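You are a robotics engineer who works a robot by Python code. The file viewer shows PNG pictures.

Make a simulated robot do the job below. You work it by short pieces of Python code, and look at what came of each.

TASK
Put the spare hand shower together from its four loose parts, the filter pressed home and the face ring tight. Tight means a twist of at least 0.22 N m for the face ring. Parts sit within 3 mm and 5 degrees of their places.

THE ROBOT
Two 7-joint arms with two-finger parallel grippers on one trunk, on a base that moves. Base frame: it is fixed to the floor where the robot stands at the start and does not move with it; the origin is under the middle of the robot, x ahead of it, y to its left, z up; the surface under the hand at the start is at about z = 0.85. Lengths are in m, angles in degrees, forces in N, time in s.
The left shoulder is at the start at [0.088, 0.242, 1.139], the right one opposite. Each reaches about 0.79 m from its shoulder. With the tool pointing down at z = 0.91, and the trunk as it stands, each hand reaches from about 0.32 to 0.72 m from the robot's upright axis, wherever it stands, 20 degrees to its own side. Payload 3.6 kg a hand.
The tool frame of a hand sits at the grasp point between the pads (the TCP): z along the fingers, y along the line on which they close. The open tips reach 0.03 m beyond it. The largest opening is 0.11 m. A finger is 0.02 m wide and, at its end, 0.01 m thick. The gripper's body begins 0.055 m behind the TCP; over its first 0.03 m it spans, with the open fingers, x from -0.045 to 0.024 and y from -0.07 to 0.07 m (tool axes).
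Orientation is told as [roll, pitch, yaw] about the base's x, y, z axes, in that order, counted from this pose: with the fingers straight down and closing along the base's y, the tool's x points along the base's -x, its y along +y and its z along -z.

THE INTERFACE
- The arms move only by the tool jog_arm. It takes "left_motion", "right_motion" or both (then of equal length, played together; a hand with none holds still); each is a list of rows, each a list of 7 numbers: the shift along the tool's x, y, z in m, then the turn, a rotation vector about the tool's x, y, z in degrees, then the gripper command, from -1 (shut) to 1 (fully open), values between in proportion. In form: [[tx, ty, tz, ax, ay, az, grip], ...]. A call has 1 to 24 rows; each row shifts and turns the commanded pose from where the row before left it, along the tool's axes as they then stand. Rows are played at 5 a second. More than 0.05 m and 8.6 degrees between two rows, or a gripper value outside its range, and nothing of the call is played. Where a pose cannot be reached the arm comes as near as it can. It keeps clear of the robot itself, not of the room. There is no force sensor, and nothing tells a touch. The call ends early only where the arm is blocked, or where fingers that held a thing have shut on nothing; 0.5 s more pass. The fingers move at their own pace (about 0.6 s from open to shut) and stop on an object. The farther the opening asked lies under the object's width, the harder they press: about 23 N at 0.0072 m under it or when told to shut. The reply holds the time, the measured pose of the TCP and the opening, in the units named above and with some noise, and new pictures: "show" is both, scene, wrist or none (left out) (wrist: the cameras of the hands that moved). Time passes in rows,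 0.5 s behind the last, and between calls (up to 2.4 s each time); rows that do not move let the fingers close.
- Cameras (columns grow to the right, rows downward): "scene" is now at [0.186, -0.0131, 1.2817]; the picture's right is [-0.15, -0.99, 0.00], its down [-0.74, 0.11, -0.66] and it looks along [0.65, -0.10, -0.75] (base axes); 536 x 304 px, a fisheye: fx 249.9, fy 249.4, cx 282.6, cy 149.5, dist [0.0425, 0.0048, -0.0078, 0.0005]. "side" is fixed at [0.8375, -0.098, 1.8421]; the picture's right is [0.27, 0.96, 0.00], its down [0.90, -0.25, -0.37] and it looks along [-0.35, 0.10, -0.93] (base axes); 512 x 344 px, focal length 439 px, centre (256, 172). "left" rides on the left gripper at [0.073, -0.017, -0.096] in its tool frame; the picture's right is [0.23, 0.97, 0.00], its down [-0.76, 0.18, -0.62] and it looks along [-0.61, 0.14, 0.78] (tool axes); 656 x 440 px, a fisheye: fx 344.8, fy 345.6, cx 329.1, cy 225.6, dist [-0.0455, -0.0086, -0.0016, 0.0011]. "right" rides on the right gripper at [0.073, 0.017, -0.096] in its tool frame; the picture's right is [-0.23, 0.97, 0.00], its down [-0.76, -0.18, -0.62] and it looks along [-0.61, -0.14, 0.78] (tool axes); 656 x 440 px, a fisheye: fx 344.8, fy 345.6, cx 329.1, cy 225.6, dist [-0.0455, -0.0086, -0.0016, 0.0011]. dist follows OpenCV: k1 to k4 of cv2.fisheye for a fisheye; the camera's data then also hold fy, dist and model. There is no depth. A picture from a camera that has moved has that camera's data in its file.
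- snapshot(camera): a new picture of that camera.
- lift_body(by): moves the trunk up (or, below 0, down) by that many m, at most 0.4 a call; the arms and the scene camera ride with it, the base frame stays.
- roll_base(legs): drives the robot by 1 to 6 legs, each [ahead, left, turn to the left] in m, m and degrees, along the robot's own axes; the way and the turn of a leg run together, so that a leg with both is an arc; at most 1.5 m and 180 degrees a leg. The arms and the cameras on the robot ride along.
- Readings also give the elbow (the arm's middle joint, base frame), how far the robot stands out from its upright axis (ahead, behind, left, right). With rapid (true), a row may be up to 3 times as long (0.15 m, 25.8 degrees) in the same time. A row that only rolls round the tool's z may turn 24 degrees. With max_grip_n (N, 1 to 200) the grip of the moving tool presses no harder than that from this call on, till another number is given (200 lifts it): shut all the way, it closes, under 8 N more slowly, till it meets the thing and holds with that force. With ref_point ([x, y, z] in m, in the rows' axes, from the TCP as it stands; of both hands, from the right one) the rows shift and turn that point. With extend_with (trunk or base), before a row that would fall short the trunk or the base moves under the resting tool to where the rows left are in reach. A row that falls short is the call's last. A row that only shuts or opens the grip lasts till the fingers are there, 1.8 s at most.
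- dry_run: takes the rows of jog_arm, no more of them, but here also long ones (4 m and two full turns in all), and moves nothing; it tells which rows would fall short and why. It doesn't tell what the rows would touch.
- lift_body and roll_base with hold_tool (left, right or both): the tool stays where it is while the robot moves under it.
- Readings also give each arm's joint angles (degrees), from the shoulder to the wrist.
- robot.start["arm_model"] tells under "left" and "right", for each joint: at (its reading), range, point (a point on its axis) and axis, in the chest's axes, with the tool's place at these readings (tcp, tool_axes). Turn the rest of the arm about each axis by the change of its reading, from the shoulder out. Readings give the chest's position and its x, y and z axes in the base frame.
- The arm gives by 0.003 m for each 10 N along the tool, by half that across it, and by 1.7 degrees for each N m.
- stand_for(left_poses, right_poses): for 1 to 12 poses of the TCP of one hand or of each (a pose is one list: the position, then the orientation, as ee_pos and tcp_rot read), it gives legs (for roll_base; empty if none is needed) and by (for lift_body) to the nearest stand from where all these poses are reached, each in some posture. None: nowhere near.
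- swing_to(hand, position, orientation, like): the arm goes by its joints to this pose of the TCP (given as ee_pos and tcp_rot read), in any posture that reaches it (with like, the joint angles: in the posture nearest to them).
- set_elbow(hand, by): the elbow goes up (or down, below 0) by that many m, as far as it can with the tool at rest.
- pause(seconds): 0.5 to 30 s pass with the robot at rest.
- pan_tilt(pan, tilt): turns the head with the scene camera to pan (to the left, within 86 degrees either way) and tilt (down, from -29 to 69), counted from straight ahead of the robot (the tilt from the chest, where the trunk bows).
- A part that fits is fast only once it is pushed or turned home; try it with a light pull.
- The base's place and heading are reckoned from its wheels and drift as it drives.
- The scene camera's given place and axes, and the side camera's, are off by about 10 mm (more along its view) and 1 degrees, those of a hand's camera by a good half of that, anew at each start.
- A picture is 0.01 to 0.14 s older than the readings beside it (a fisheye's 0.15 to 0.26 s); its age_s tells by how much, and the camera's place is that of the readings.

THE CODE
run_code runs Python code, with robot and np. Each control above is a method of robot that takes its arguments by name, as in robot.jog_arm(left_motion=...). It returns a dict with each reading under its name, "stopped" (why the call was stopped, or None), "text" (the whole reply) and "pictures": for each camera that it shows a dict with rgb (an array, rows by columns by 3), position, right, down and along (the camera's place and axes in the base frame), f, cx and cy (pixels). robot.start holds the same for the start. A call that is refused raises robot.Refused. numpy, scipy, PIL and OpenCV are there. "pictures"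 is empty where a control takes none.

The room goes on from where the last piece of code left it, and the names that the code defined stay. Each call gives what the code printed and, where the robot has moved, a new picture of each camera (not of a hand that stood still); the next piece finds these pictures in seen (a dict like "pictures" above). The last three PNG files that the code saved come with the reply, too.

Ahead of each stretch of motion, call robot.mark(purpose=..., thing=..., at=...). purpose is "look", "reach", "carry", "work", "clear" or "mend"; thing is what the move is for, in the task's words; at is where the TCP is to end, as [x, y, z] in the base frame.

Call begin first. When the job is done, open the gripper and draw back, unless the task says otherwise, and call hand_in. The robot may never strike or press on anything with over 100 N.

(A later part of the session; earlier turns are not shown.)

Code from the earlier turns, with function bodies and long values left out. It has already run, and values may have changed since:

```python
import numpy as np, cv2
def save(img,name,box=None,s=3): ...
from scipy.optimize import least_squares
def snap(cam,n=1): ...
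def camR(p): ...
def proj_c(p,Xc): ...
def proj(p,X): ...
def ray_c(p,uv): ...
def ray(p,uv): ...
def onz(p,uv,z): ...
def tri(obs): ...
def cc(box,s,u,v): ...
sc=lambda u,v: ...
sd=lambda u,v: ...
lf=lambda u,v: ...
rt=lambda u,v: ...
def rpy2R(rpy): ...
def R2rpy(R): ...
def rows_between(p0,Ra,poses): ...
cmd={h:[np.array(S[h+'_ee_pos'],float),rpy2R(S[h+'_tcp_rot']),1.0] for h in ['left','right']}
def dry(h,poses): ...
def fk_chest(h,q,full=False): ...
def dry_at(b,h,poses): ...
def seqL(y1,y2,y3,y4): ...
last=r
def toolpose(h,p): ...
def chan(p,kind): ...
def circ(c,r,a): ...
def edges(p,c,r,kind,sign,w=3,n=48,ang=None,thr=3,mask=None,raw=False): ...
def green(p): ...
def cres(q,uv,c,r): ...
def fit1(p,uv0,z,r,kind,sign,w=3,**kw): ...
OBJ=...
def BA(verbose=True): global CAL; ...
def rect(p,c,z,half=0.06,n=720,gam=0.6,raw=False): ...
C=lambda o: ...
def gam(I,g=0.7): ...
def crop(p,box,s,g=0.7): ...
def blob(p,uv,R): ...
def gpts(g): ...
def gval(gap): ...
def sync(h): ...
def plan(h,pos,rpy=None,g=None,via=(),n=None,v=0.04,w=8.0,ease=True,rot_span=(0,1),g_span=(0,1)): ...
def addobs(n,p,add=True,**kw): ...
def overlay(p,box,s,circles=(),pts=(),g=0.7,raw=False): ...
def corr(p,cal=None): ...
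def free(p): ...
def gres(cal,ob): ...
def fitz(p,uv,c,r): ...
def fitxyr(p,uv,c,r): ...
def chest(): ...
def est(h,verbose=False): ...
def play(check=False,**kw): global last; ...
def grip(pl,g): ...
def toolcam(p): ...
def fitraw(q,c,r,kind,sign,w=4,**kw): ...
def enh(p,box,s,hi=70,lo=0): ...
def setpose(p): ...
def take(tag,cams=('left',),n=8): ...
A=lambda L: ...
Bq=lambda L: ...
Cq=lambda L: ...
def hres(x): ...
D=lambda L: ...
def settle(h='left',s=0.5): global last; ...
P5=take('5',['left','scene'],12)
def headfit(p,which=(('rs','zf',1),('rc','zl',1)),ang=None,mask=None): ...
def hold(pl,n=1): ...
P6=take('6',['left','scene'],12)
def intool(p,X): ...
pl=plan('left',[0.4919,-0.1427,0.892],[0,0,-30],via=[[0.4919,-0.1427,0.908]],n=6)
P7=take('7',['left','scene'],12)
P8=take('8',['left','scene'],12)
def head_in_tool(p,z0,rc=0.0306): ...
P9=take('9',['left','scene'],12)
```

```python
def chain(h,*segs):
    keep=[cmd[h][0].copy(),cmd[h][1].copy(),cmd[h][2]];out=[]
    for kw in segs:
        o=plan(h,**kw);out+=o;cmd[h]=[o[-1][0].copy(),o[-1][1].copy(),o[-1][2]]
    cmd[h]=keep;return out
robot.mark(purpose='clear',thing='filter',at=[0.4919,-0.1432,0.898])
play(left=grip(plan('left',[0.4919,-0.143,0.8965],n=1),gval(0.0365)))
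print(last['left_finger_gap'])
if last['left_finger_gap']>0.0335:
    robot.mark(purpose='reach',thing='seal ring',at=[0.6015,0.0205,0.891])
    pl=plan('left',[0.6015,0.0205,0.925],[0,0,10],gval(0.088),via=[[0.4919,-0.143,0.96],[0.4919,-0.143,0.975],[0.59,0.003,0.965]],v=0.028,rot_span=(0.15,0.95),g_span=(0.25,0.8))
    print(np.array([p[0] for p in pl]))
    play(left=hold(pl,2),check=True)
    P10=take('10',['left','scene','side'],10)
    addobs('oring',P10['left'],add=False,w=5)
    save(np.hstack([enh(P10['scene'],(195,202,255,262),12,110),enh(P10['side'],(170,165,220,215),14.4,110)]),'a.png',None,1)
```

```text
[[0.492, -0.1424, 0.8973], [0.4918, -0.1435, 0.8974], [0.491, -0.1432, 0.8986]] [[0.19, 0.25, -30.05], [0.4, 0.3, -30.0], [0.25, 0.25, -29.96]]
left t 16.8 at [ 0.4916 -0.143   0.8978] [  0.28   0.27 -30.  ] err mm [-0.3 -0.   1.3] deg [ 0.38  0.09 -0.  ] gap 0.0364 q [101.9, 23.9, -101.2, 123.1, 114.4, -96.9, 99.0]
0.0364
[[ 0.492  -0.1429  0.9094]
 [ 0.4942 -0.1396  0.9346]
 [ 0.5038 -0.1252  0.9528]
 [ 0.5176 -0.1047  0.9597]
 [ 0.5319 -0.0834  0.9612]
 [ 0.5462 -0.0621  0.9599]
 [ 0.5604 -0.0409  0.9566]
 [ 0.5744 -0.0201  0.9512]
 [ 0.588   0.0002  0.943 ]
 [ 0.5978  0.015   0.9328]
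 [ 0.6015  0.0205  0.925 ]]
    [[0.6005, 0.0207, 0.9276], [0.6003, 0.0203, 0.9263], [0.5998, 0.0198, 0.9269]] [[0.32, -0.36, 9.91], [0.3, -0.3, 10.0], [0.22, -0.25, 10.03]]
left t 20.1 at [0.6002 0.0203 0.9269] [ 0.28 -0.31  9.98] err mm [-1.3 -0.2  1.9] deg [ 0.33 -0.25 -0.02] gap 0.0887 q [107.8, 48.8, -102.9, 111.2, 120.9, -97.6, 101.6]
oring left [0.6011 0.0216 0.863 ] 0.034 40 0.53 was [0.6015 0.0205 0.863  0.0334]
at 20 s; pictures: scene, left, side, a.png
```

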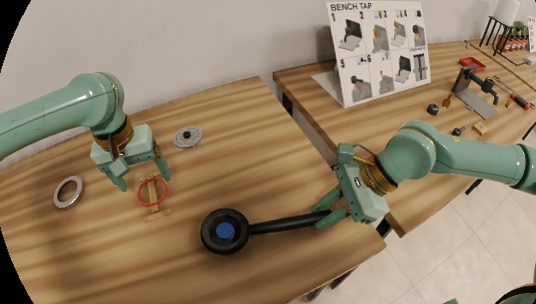

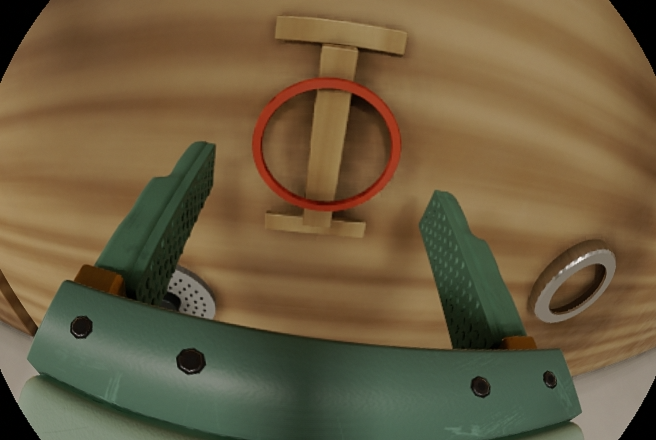

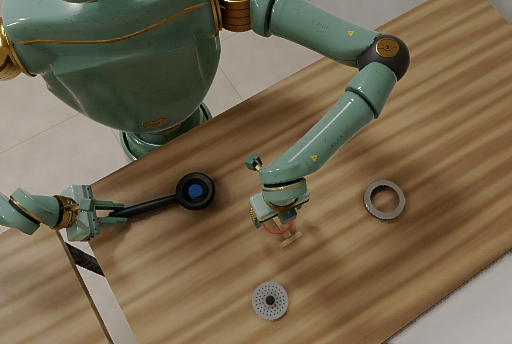

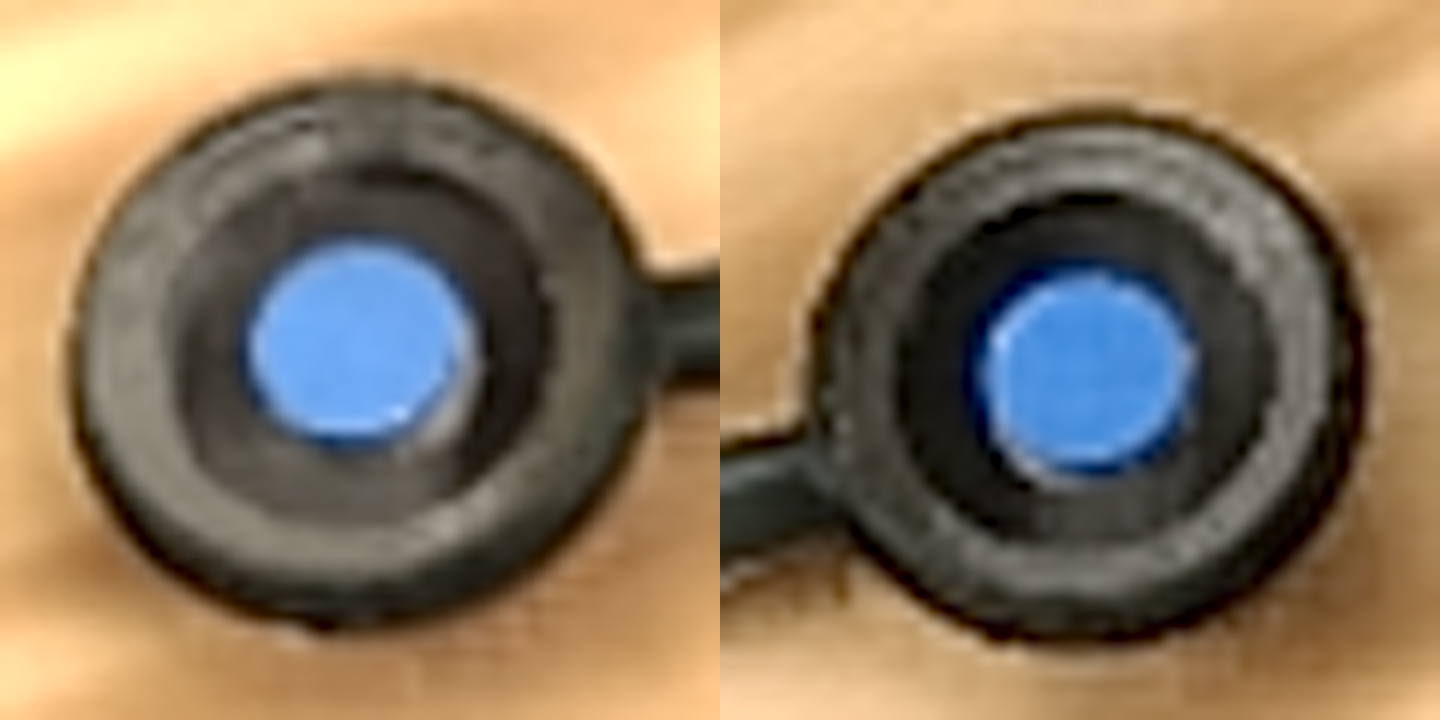

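```python
p=P10['left'];O=OBJ['oring']
save(crop(p,(240,60,420,225),7,0.8),'a.png',None,1)
save(crop(P9['left'],(545,160,645,315),8,0.7),'b.png',None,1)
save(crop(p,(515,225,630,335),10,0.8),'c.png',None,1)
def ringfit(p,c,raw=False,ang=None,ro=0.0357,ri=0.031):
    q=toolcam(p) if raw else corr(p);m=green(p);out=[]
    for rr,sg in ((ro,-1),(ri,1)):
        cc_=np.array(c,float)
        for w in (4,2):
            e=edges(q,cc_,rr,'red',sg,w,n=72,thr=2,mask=m,raw=True,ang=ang)
            s=least_squares(lambda x:cres(q,e,[x[0],x[1],cc_[2]],x[2]),[cc_[0],cc_[1],rr],loss='soft_l1',f_scale=0.3,x_scale=1e-3);cc_[:2]=s.x[:2];rr=s.x[2]
        print(cc_,round(rr,4),len(e),round(np.std(s.fun),2));out.append((cc_,rr,e))
    return out
ringfit(p,O[:3])
for PP in (P5,P6,P7,P8,P9): ringfit(PP['left'],O[:3])
addobs('ringin',p,add=False)
```

```text
[0.601  0.0216 0.863 ] 0.0364 72 0.25
[0.6006 0.0214 0.863 ] 0.031 72 0.42
[0.6017 0.0207 0.863 ] 0.0369 72 0.62
[0.6013 0.0203 0.863 ] 0.0301 72 0.69
[0.6008 0.0206 0.863 ] 0.037 72 0.8
[0.6003 0.0202 0.863 ] 0.0296 72 0.89
[0.6018 0.0211 0.863 ] 0.0376 70 0.94
[0.6011 0.0207 0.863 ] 0.0296 71 0.91
[0.6013 0.0207 0.863 ] 0.0373 71 0.9
[0.6007 0.0201 0.863 ] 0.0295 71 0.93
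[0.6022 0.0223 0.863 ] 0.0376 72 0.89
[0.6017 0.0219 0.863 ] 0.0296 70 0.88
ringin left [0.6227 0.2777 0.8641] 0.0341 48 0.13 was [0.623  0.2747 0.8641 0.0334]
at 20 s; pictures: a.png, b.png, c.png
```

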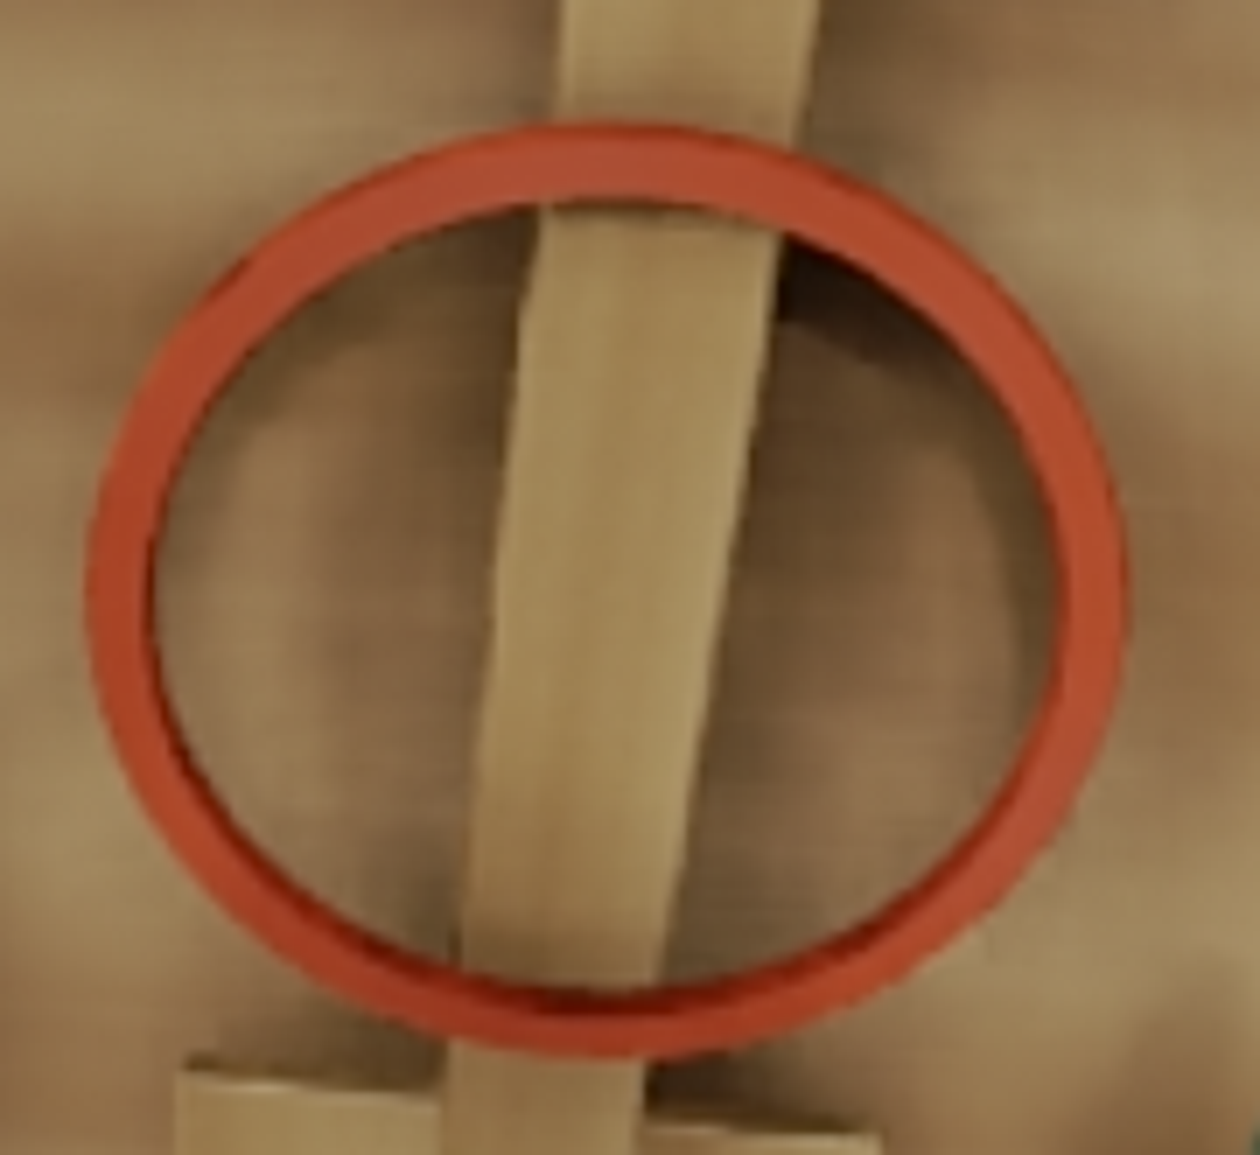

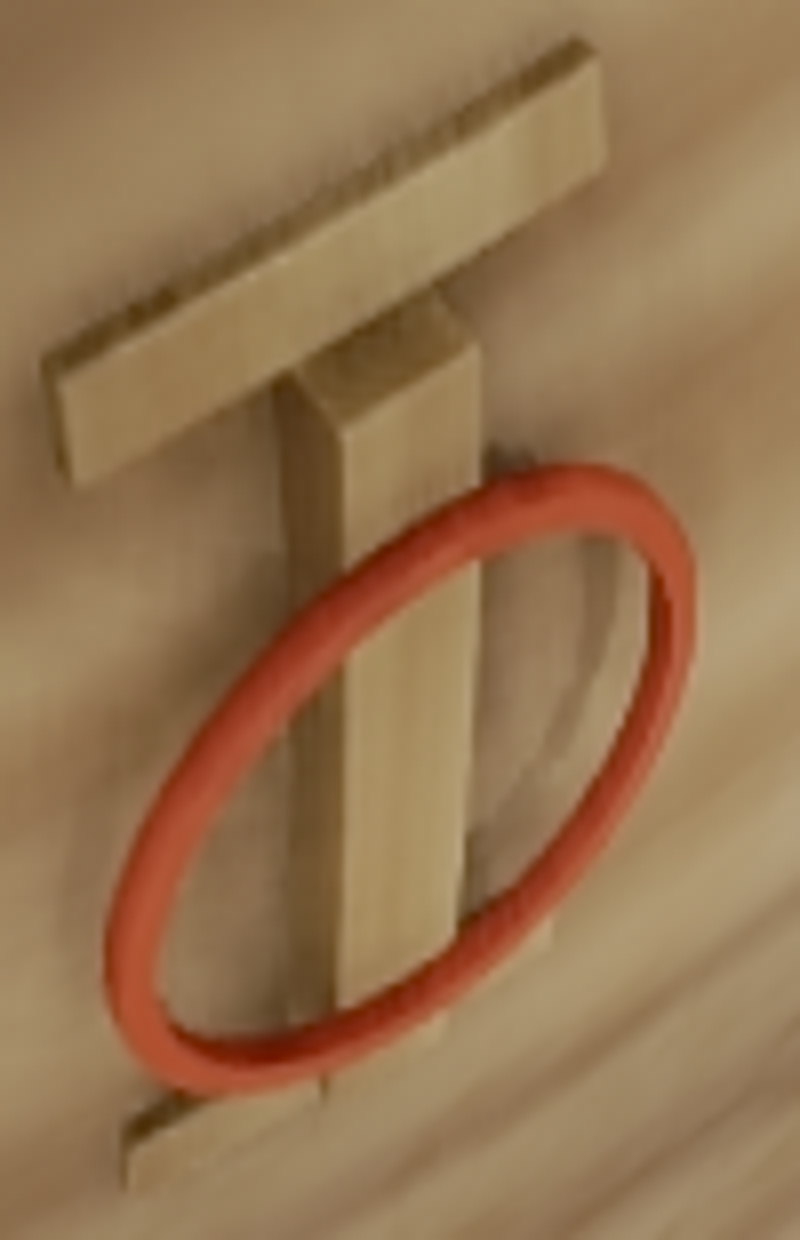

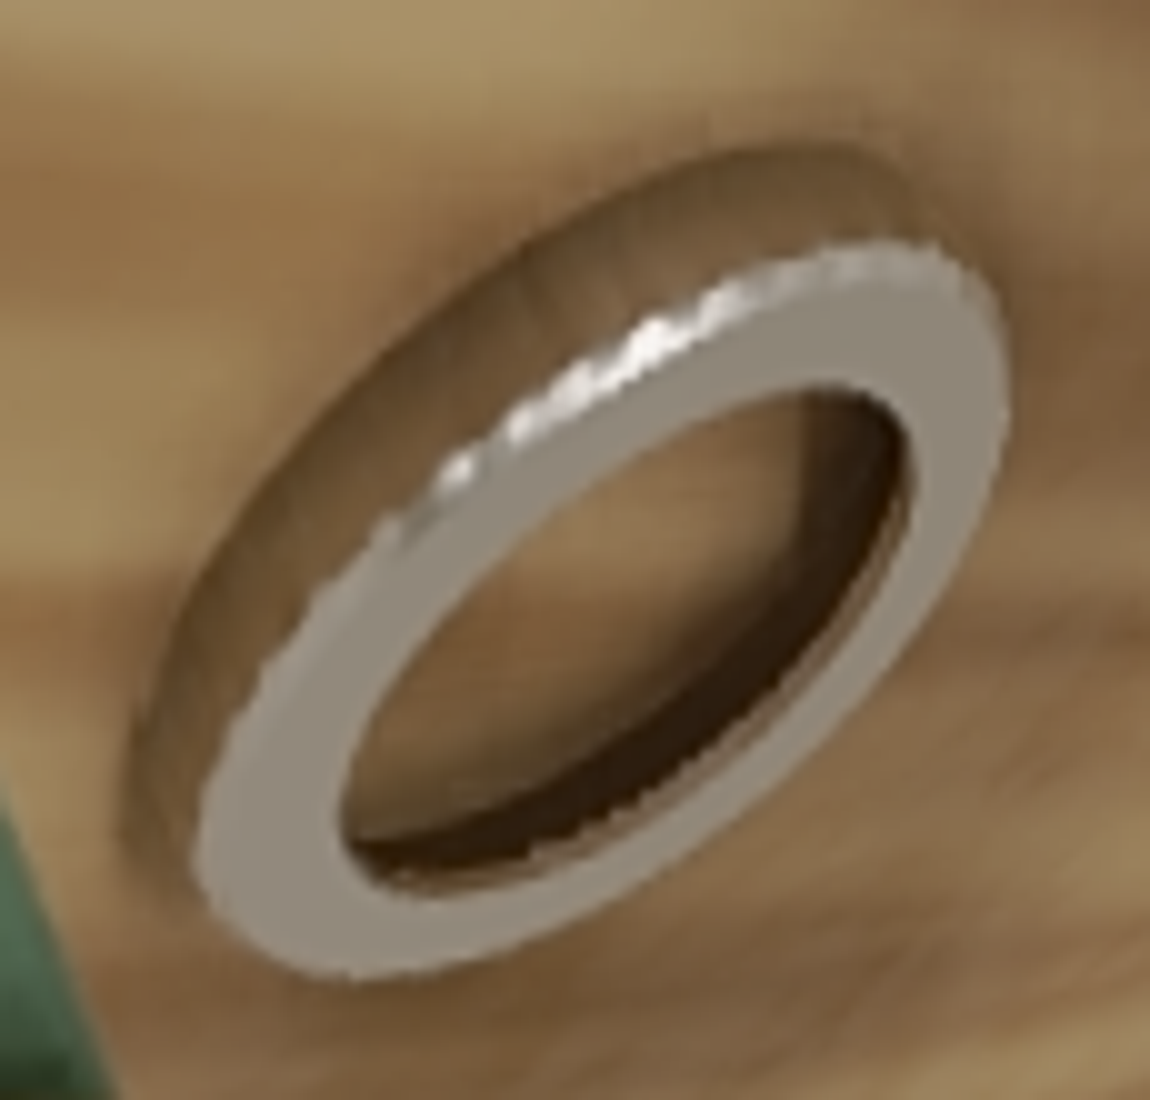

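```python
robot.mark(purpose='reach',thing='seal ring',at=[0.6005,0.0213,0.891])
play(left=grip(plan('left',[0.6015,0.0214,0.890],[0,0,10],gval(0.082),n=5),-1),max_grip_n=9)
P11=take('11',['left'],10)
for z in (-0.026,-0.0275,-0.029): ringfit(P11['left'],[0,0,z],raw=True)
save(crop(P11['left'],(190,90,470,290),5,0.8),'a.png',None,1)
```

```text
[[0.6002, 0.0206, 0.8924], [0.601, 0.0215, 0.8928], [0.5998, 0.0207, 0.8928]] [[0.26, -0.12, 9.93], [0.3, -0.1, 9.9], [0.29, -0.09, 10.02]]
left t 22.5 at [0.6003 0.0209 0.8927] [ 0.28 -0.1   9.95] err mm [-1.2 -0.5  2.7] deg [ 0.3  -0.05 -0.05] gap 0.071 q [103.2, 48.4, -103.5, 110.2, 115.4, -94.1, 100.2]
[-0.0013 -0.0004 -0.026 ] 0.0354 64 0.44
[-0.0013 -0.0004 -0.026 ] 0.0304 48 0.7
[-0.0003 -0.0002 -0.0275] 0.0359 64 0.44
[-0.0012 -0.0004 -0.0275] 0.0302 72 0.74
[ 0.0006  0.     -0.029 ] 0.0364 64 0.44
[-0.0002 -0.0002 -0.029 ] 0.0306 72 0.74
at 23 s; pictures: scene, left, side, a.png
```

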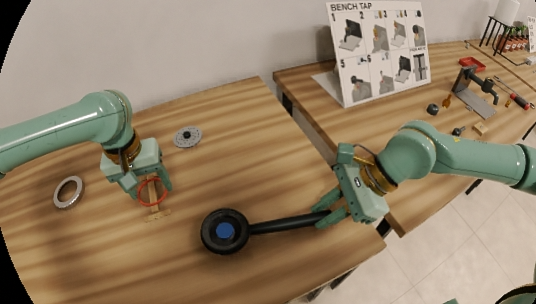

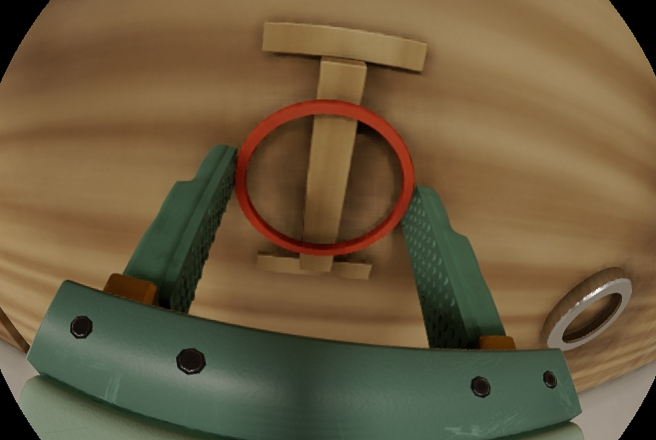

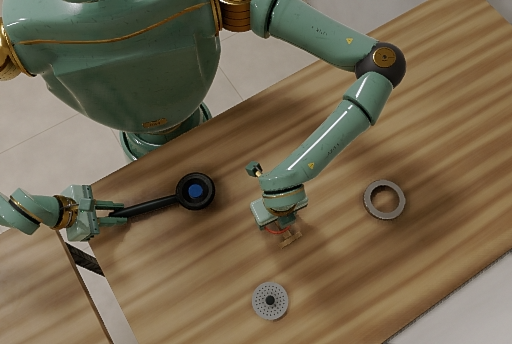

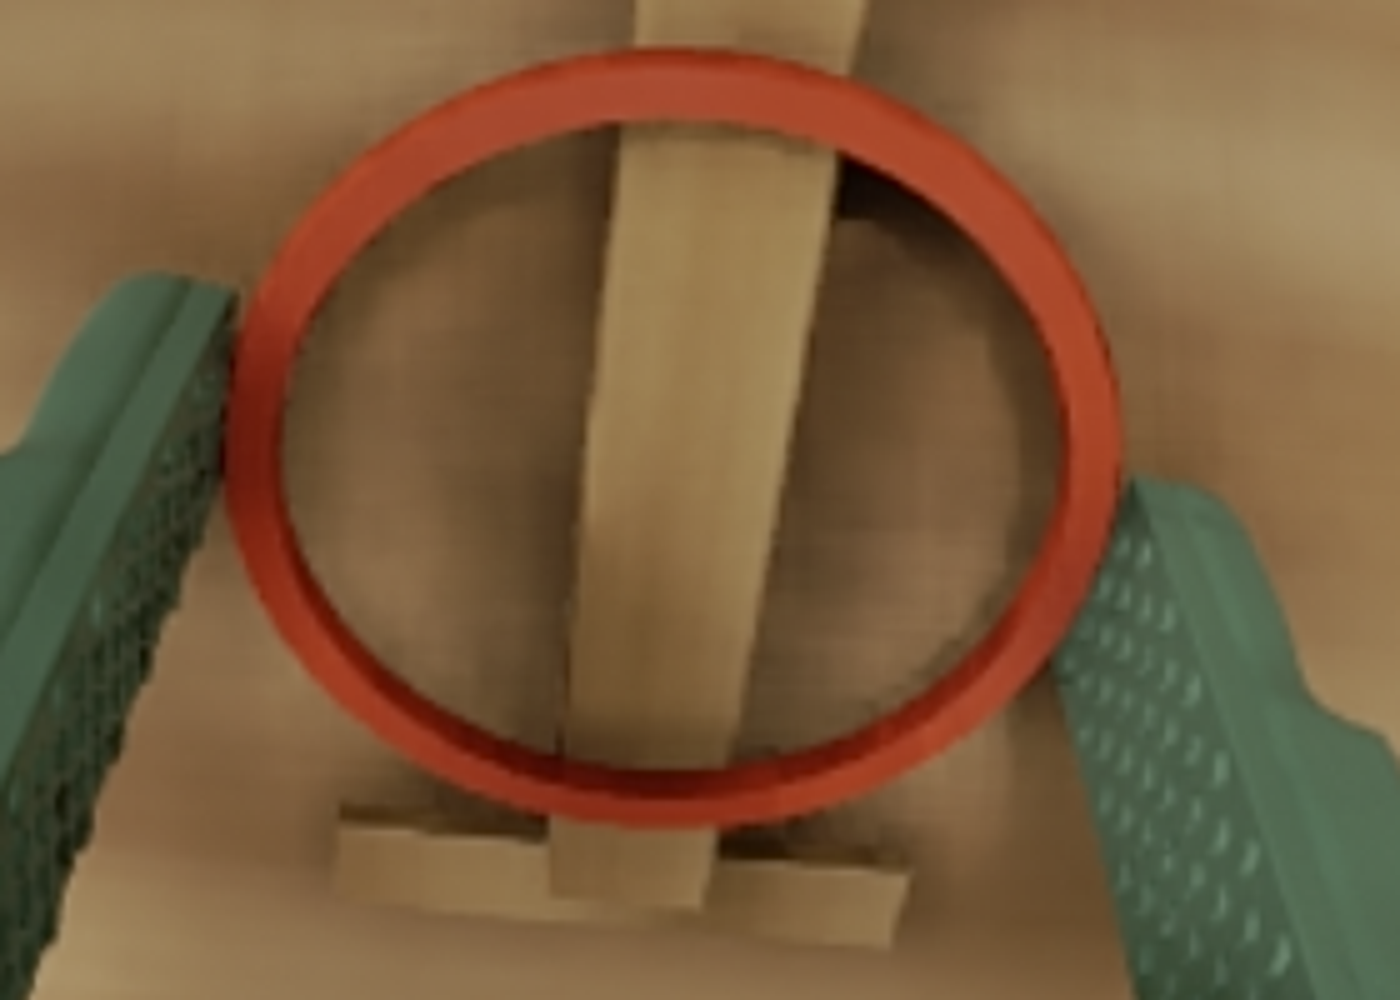

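```python
robot.mark(purpose='carry',thing='seal ring',at=[0.492,-0.1432,0.914])
pl=plan('left',[0.4922,-0.143,0.921],[0,0,10],via=[[0.6015,0.0214,0.955],[0.58,-0.01,0.96],[0.4922,-0.143,0.965]],v=0.025)
play(left=hold(pl,2),check=True)
P12=take('12',['left','scene'],12)
ringfit(P12['left'],[0,0,-0.028],raw=True)
zf=0.875-P12['left']['tool'][0][2]
for dz in (-0.001,0,0.001): print(fitraw(toolcam(P12['left']),[0,0,zf+dz],0.0157,'blue',-1,ang=np.arange(-110,111,5)))
print('ref',fitraw(toolcam(P8['left']),[0,0,-0.0229],0.0157,'blue',-1,ang=np.arange(-110,111,5)))
save(enh(P12['left'],(200,50,460,270),5,130),'a.png',None,1)
```

```text
[[0.4902, -0.1425, 0.9231], [0.4898, -0.1436, 0.9227], [0.49, -0.1433, 0.9242]] [[0.34, -0.08, 9.94], [0.3, -0.1, 10.0], [0.31, -0.15, 10.02]]
left t 25.4 at [ 0.49   -0.1431  0.9233] [ 0.32 -0.11  9.99] err mm [-2.2 -0.1  2.3] deg [ 0.33 -0.05 -0.01] gap 0.071 q [110.7, 23.0, -104.7, 124.0, 118.5, -91.1, 136.7]
[-0.0001 -0.0003 -0.028 ] 0.036 61 0.39
[-0.0005 -0.0001 -0.028 ] 0.0306 51 0.57
(array([ 0.0013,  0.0014, -0.0493]), np.float64(0.01591), 45, np.float64(0.33))
(array([ 0.0008,  0.0013, -0.0483]), np.float64(0.01579), 45, np.float64(0.33))
(array([ 0.0003,  0.0011, -0.0473]), np.float64(0.01568), 45, np.float64(0.33))
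ref (array([ 0.0002, -0.0001, -0.0229]), np.float64(0.01513), 27, np.float64(0.2))
at 25 s; pictures: scene, left, side, a.png
```

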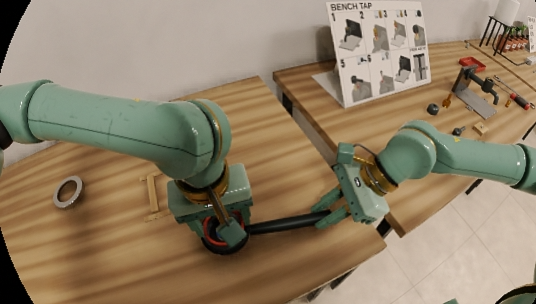

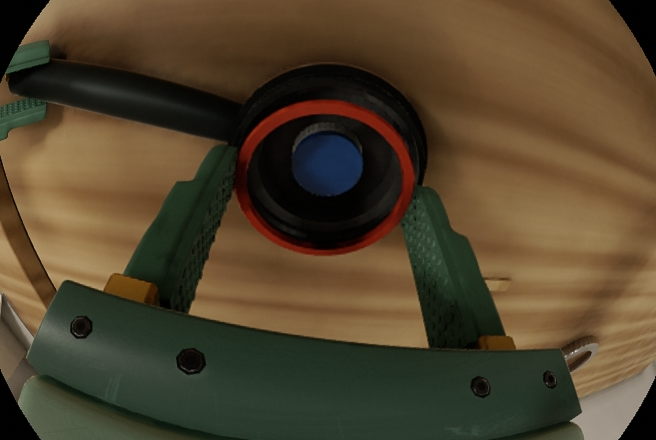

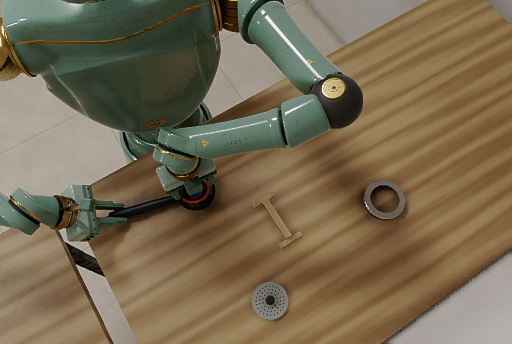

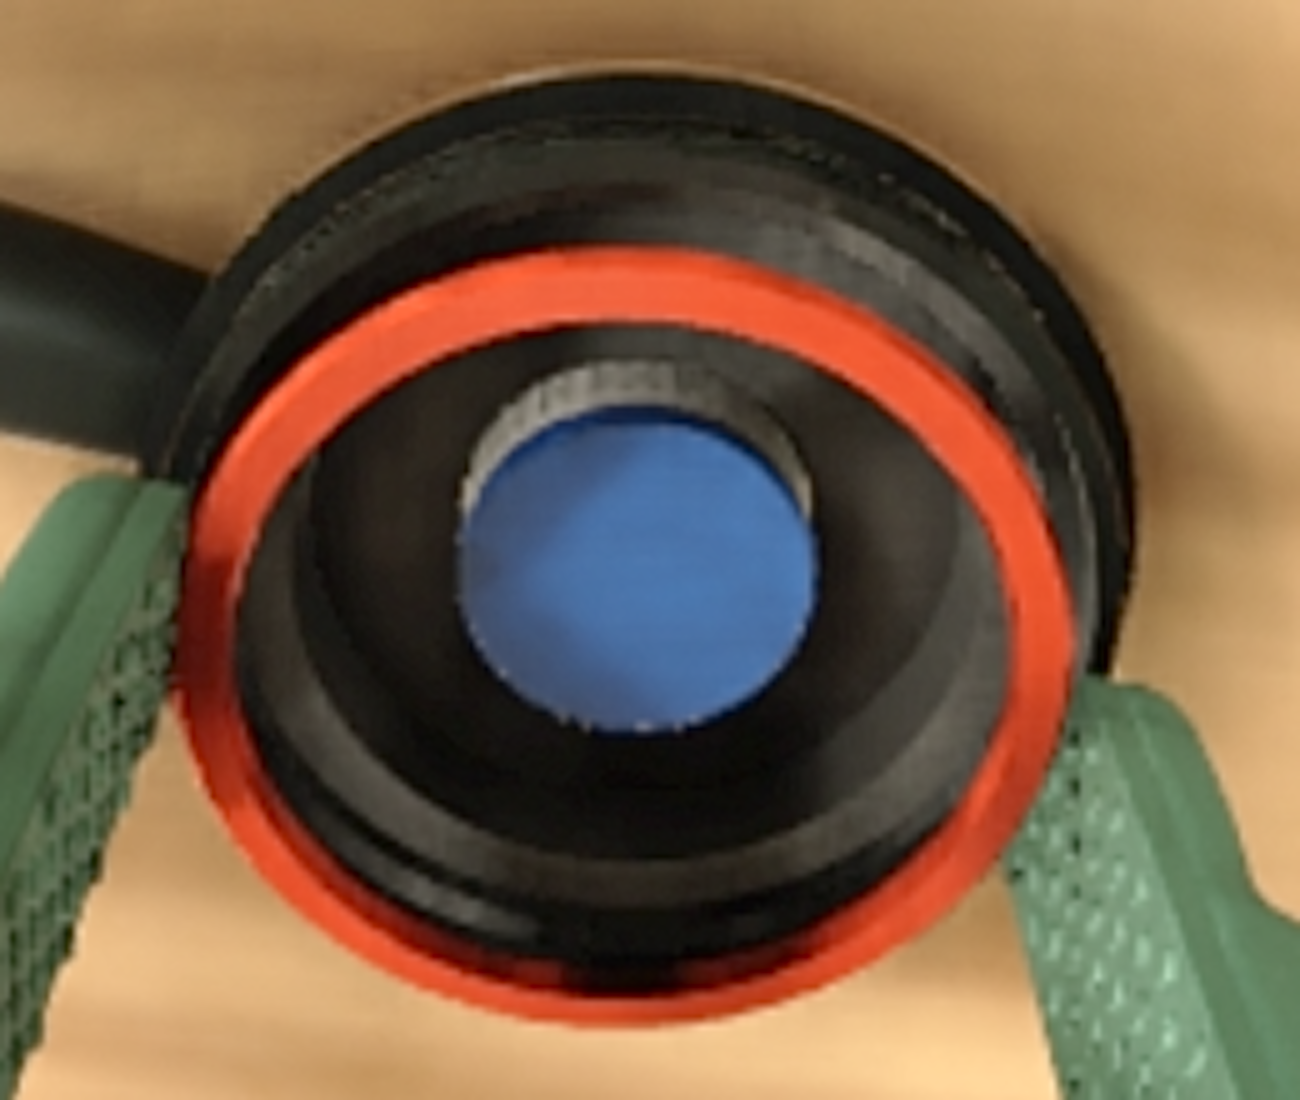

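```python
E=lambda L:np.array([cc((200,70),5,*u) for u in L]);q=toolcam(P7['left'])
ob=[('rc','zl',E([(640,247),(620,926),(245,500),(1025,590),(400,305),(880,320),(400,868),(770,910)])),
('ri','zr',E([(640,159),(900,228),(430,192),(620,1062)])),('ro','zr',E([(640,1079),(345,1020),(800,1062),(55,640),(105,810),(1190,660),(1110,835)])),
('rp','zl',E([(620,977),(400,922),(780,958)])),('rp','zp',E([(620,998),(400,945),(145,570),(1105,600)])),('ri','zp',E([(620,1030),(400,980),(780,1012)]))]
ks=['x','y','zl','zr','zp','ri','ro','rp']
def f(x):
    d=dict(zip(ks,x));d['rc']=0.0306;return np.concatenate([cres(q,e,[d['x'],d['y'],d[z]],d[r_]) for r_,z,e in ob])
s=least_squares(f,[0,0,-0.0213,-0.014,-0.018,0.04,0.042,0.036],x_scale=1e-3);HG=dict(zip(ks,s.x));print({k:round(float(v),4) for k,v in HG.items()},np.std(s.fun))
# silhouette of the body on the near side, as a reference circle
def sil(p,c,r,ang=np.arange(125,245,3),w=4):
    q=toolcam(p);return q,edges(q,c,r,'lum',1,w,ang=ang,thr=3,mask=green(p),raw=True)
q,e=sil(P7['left'],[HG['x'],HG['y'],-0.034],0.0455,w=10,ang=np.arange(100,265,3))
s=least_squares(lambda x:cres(q,e,[HG['x'],HG['y'],x[0]],x[1]),[-0.034,0.045],x_scale=1e-3,loss='soft_l1',f_scale=0.3);print('sil',s.x,len(e),np.std(s.fun));SILZ=s.x[0]-HG['zl'];SILR=s.x[1]
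def head_tool(p,c0,farang=np.arange(-35,45,2)):
    c=np.array(c0,float)
    for w in (5,2.5):
        q,e1=sil(p,c+[0,0,SILZ],SILR,w=w);e2=edges(q,c,0.0306,'lum',1,w,ang=farang,thr=0.7,raw=True)
        s=least_squares(lambda x:np.r_[cres(q,e1,x+[0,0,SILZ],SILR),cres(q,e2,x,0.0306)],c,x_scale=1e-3,loss='soft_l1',f_scale=0.3);c=s.x
    return c,len(e1),len(e2),round(np.std(s.fun),2)
print(head_tool(P7['left'],[-0.0008,0,-0.0213]),head_tool(P6['left'],[-0.001,0,-0.034]),head_tool(P12['left'],[0.0003,0.0012,-0.0465]))
```

```text
{'x': -0.0004, 'y': 0.0001, 'zl': -0.0218, 'zr': -0.0142, 'zp': -0.0186, 'ri': 0.0394, 'ro': 0.0417, 'rp': 0.036} 0.8383223917647877
sil [-0.0253  0.0456] 55 0.40361243209231473
(array([-0.0004, -0.0001, -0.0218]), 40, 37, np.float64(0.29)) (array([-0.0008,  0.0003, -0.0345]), 40, 38, np.float64(0.39)) (array([ 0.0008,  0.0013, -0.047 ]), 40, 40, np.float64(0.22))
at 25 s; pictures: none, as the robot has not moved
```

```python
play(left=hold(plan('left',[0.4929,-0.1414,0.9118],n=3),2))
P13=take('13',['left'],12)
ringfit(P13['left'],[0,0,-0.028],raw=True);print(head_tool(P13['left'],[0,0,-0.038]))
save(enh(P13['left'],(200,50,460,270),5,130),'a.png',None,1)
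```

```text
[[0.4925, -0.1419, 0.914], [0.4918, -0.1416, 0.9149], [0.4915, -0.1421, 0.9161]] [[0.08, -0.06, 9.9], [0.0, -0.1, 9.9], [0.08, -0.13, 10.02]]
left t 26.5 at [ 0.4919 -0.1418  0.915 ] [ 0.06 -0.1   9.94] err mm [-1.  -0.4  3.2] deg [ 0.07 -0.09 -0.06] gap 0.0709 q [109.5, 23.3, -105.2, 123.8, 116.8, -90.6, 136.3]
[ 0.0001 -0.0003 -0.028 ] 0.0362 59 0.36
[ 0.0007  0.0001 -0.028 ] 0.0315 62 0.76
(array([-0.0003, -0.    , -0.0388]), 40, 25, np.float64(0.38))
at 27 s; pictures: scene, left, side, a.png
```

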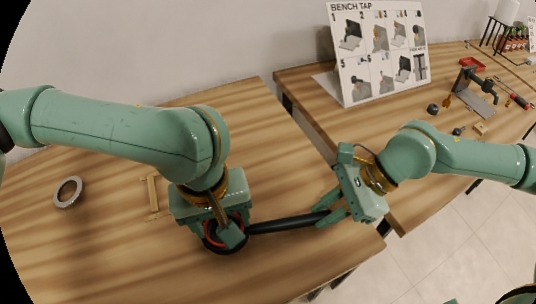

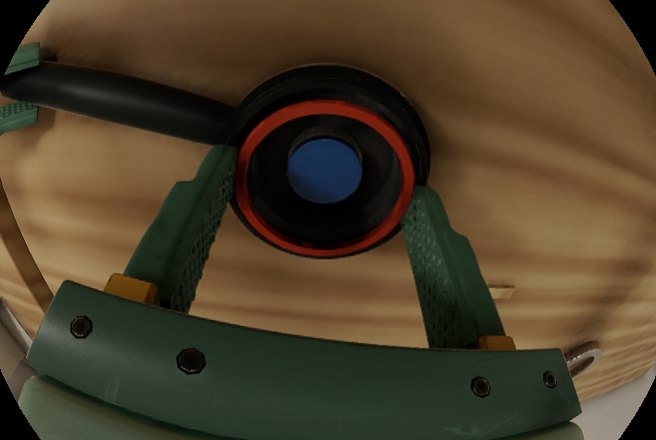

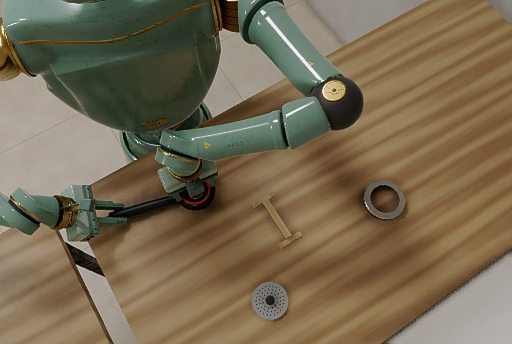

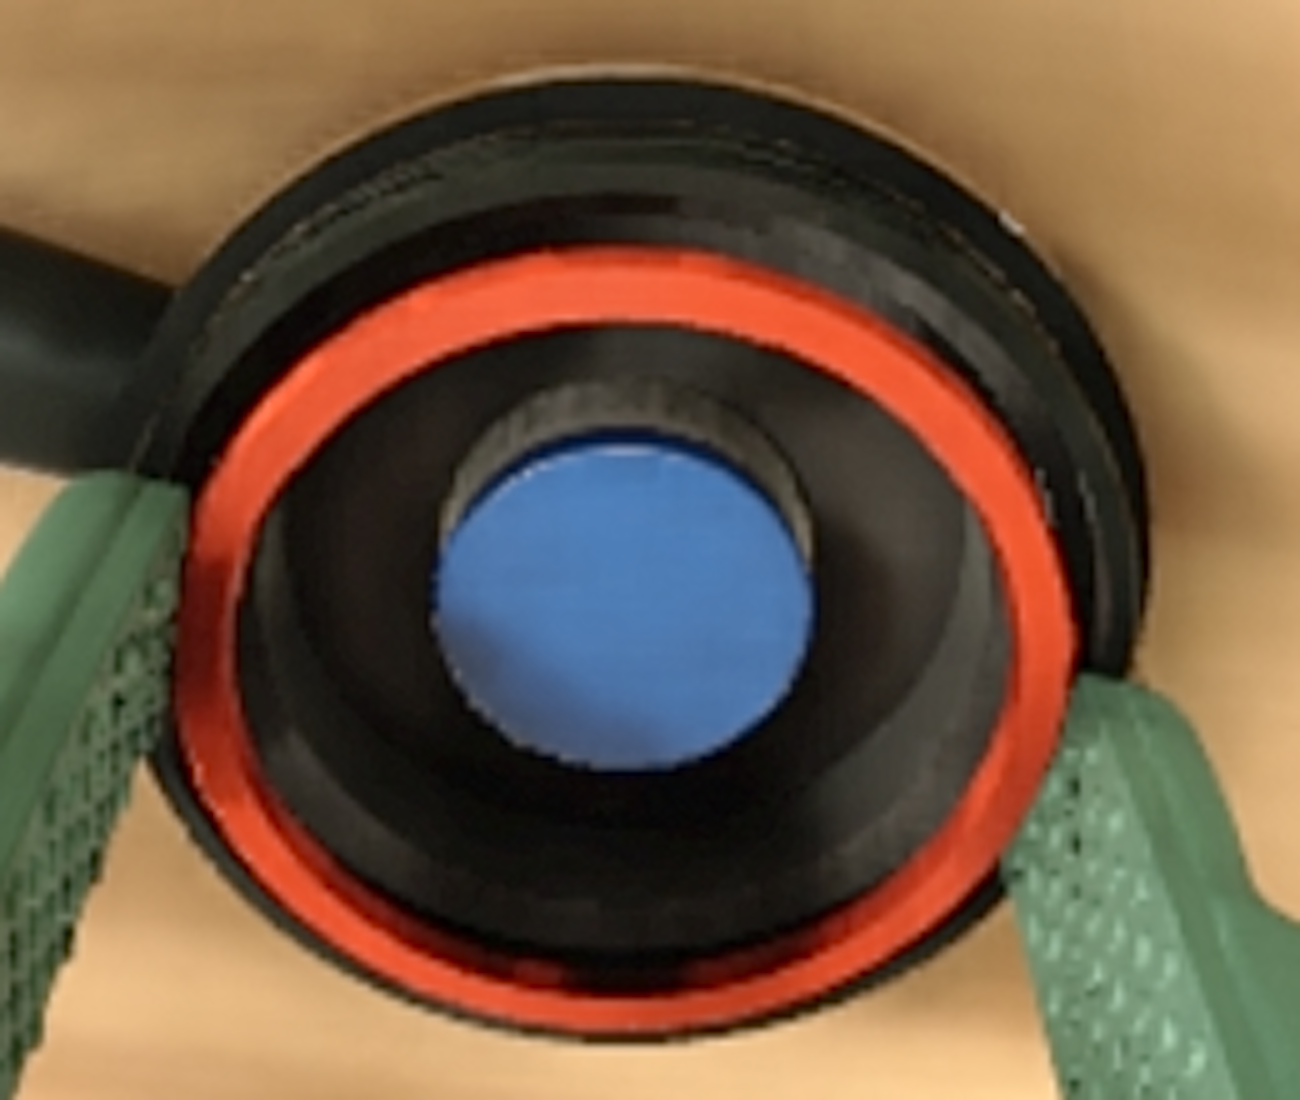

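```python
robot.mark(purpose='clear',thing='seal ring',at=[0.492,-0.1418,0.915])
play(left=hold(plan('left',cmd['left'][0],g=gval(0.078),n=1),2))
P14=take('14',['left','scene'],12)
hd=head_tool(P14['left'],[0,0,-0.0388]);print(hd)
for z in (-0.035,-0.037,-0.039): ringfit(P14['left'],[0,0,z],raw=True)
save(enh(P14['left'],(200,50,460,270),5,130),'a.png',None,1)
```

```text
[[0.4929, -0.1419, 0.9141], [0.4922, -0.1417, 0.915], [0.4915, -0.142, 0.9162]] [[0.0, 0.01, 9.88], [-0.1, 0.0, 9.9], [-0.01, -0.05, 9.91]]
left t 27.9 at [ 0.4922 -0.1419  0.9151] [-0.03 -0.01  9.9 ] err mm [-0.7 -0.5  3.3] deg [-0.03 -0.02 -0.1 ] gap 0.0775 q [109.4, 23.4, -105.1, 123.8, 116.8, -90.6, 136.1]
(array([-0.0013, -0.0005, -0.0355]), 40, 23, np.float64(0.68))
[-0.0002  0.0009 -0.035 ] 0.0359 72 0.71
[-0.0004  0.0004 -0.035 ] 0.0313 63 0.75
[ 0.0009  0.0011 -0.037 ] 0.0364 68 0.66
[ 0.0007  0.0007 -0.037 ] 0.0318 62 0.71
[ 0.002   0.0012 -0.039 ] 0.037 60 0.58
[ 0.0013  0.0009 -0.039 ] 0.0319 55 0.61
at 28 s; pictures: scene, left, side, a.png
```

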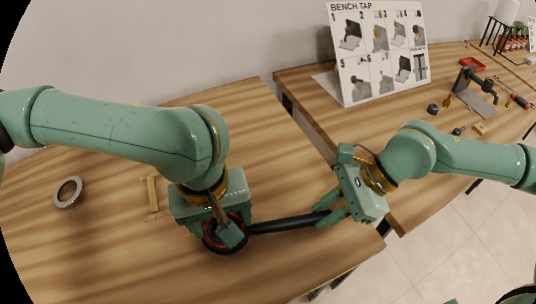

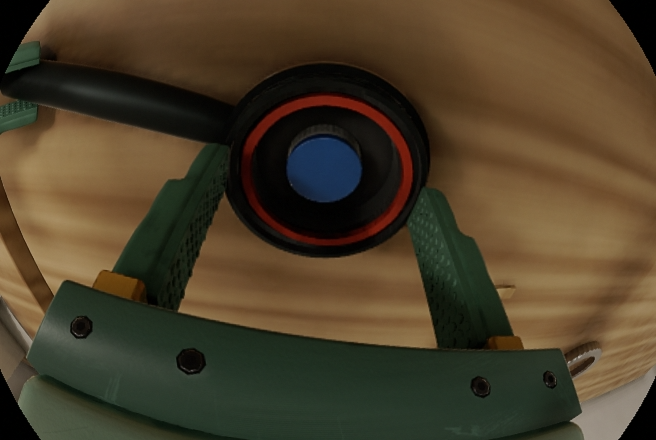

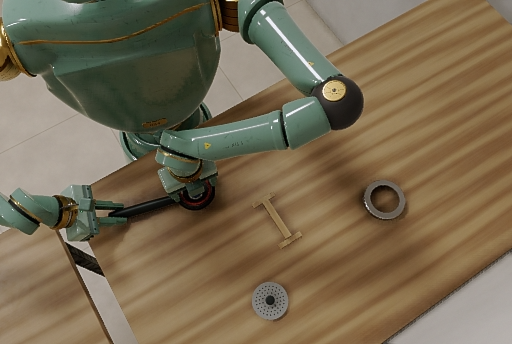

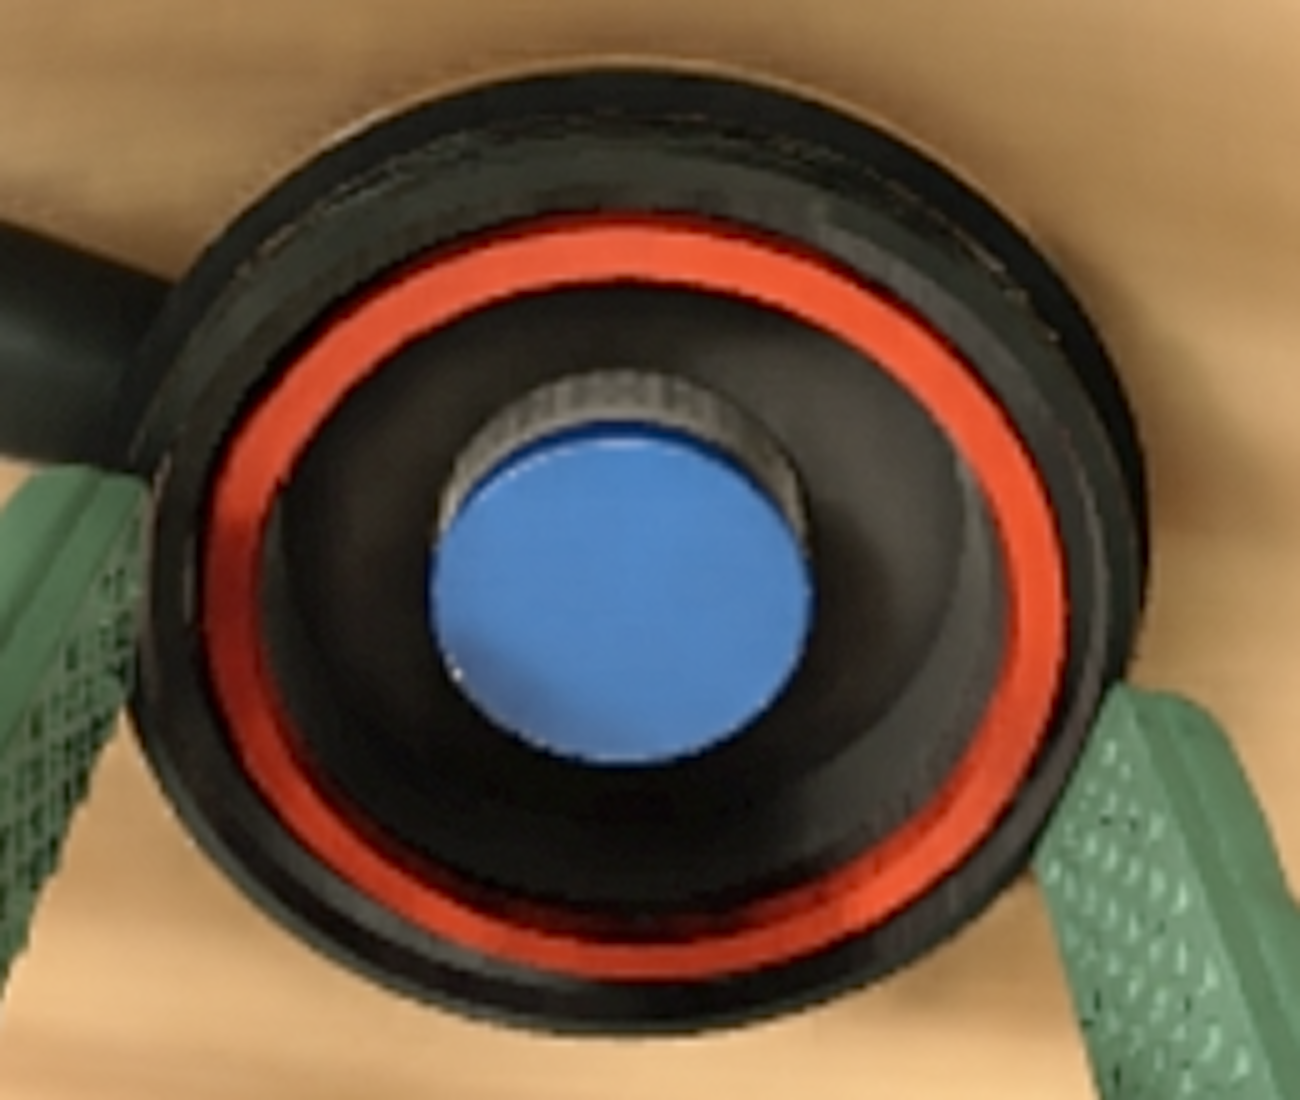

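```python
def head_tool2(p,c0,show=False):
    c=np.array(c0,float);dz=HG['zr']-HG['zl']
    for w in (4,2):
        q,e1=sil(p,c+[0,0,SILZ],SILR,w=w,ang=np.arange(95,245,3));e2=edges(q,c+[0,0,dz],HG['ro'],'lum',1,w,ang=np.arange(-70,72,3),thr=3,raw=True,mask=green(p))
        s=least_squares(lambda x:np.r_[cres(q,e1,x+[0,0,SILZ],SILR),cres(q,e2,x+[0,0,dz],HG['ro'])],c,x_scale=1e-3,loss='soft_l1',f_scale=0.3);c=s.x
    return c,len(e1),len(e2),round(np.std(s.fun),2)
print(head_tool2(P7['left'],[-0.0004,0,-0.0218]),head_tool2(P13['left'],[-0.0004,0,-0.0388]));hd=head_tool2(P14['left'],[-0.0008,0,-0.0388]);print(hd)
def polar(p,c,z,r0=0.026,r1=0.046,hi=70,raw=True):
    q=toolcam(p) if raw else corr(p);a=np.radians(np.linspace(-180,180,1440));rr=np.linspace(r1,r0,300)
    X=np.stack([c[0]+rr[:,None]*np.cos(a),c[1]+rr[:,None]*np.sin(a),np.full((300,1440),z)],-1).reshape(-1,3)
    uv=proj(q,X).reshape(300,1440,2).astype(np.float32);im=cv2.remap(p['rgb'].astype(np.float32),uv[...,0],uv[...,1],cv2.INTER_CUBIC)
    im=(255*np.clip(im/hi,0,1)**0.7).astype(np.uint8)
    for x in (0.0306,0.036,0.0394): im[int((r1-x)/(r1-r0)*299),::8]=(0,255,255)
    return im
c=hd[0]
save(np.vstack([polar(P14['left'],c,c[2]+0.0036),polar(P7['left'],[-0.0004,0],-0.0218+0.0036),polar(P13['left'],[0,-0.0002],-0.026)]),'a.png',None,1)
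save(enh(P14['left'],(220,70,435,262),6,60),'b.png',None,1)
```

```text
(array([-0.0004, -0.    , -0.0218]), 49, 19, np.float64(0.28)) (array([-0.0003,  0.    , -0.0389]), 50, 44, np.float64(0.27))
(array([-0.0009, -0.0003, -0.0389]), 50, 48, np.float64(0.3))
at 28 s; pictures: a.png, b.png
```

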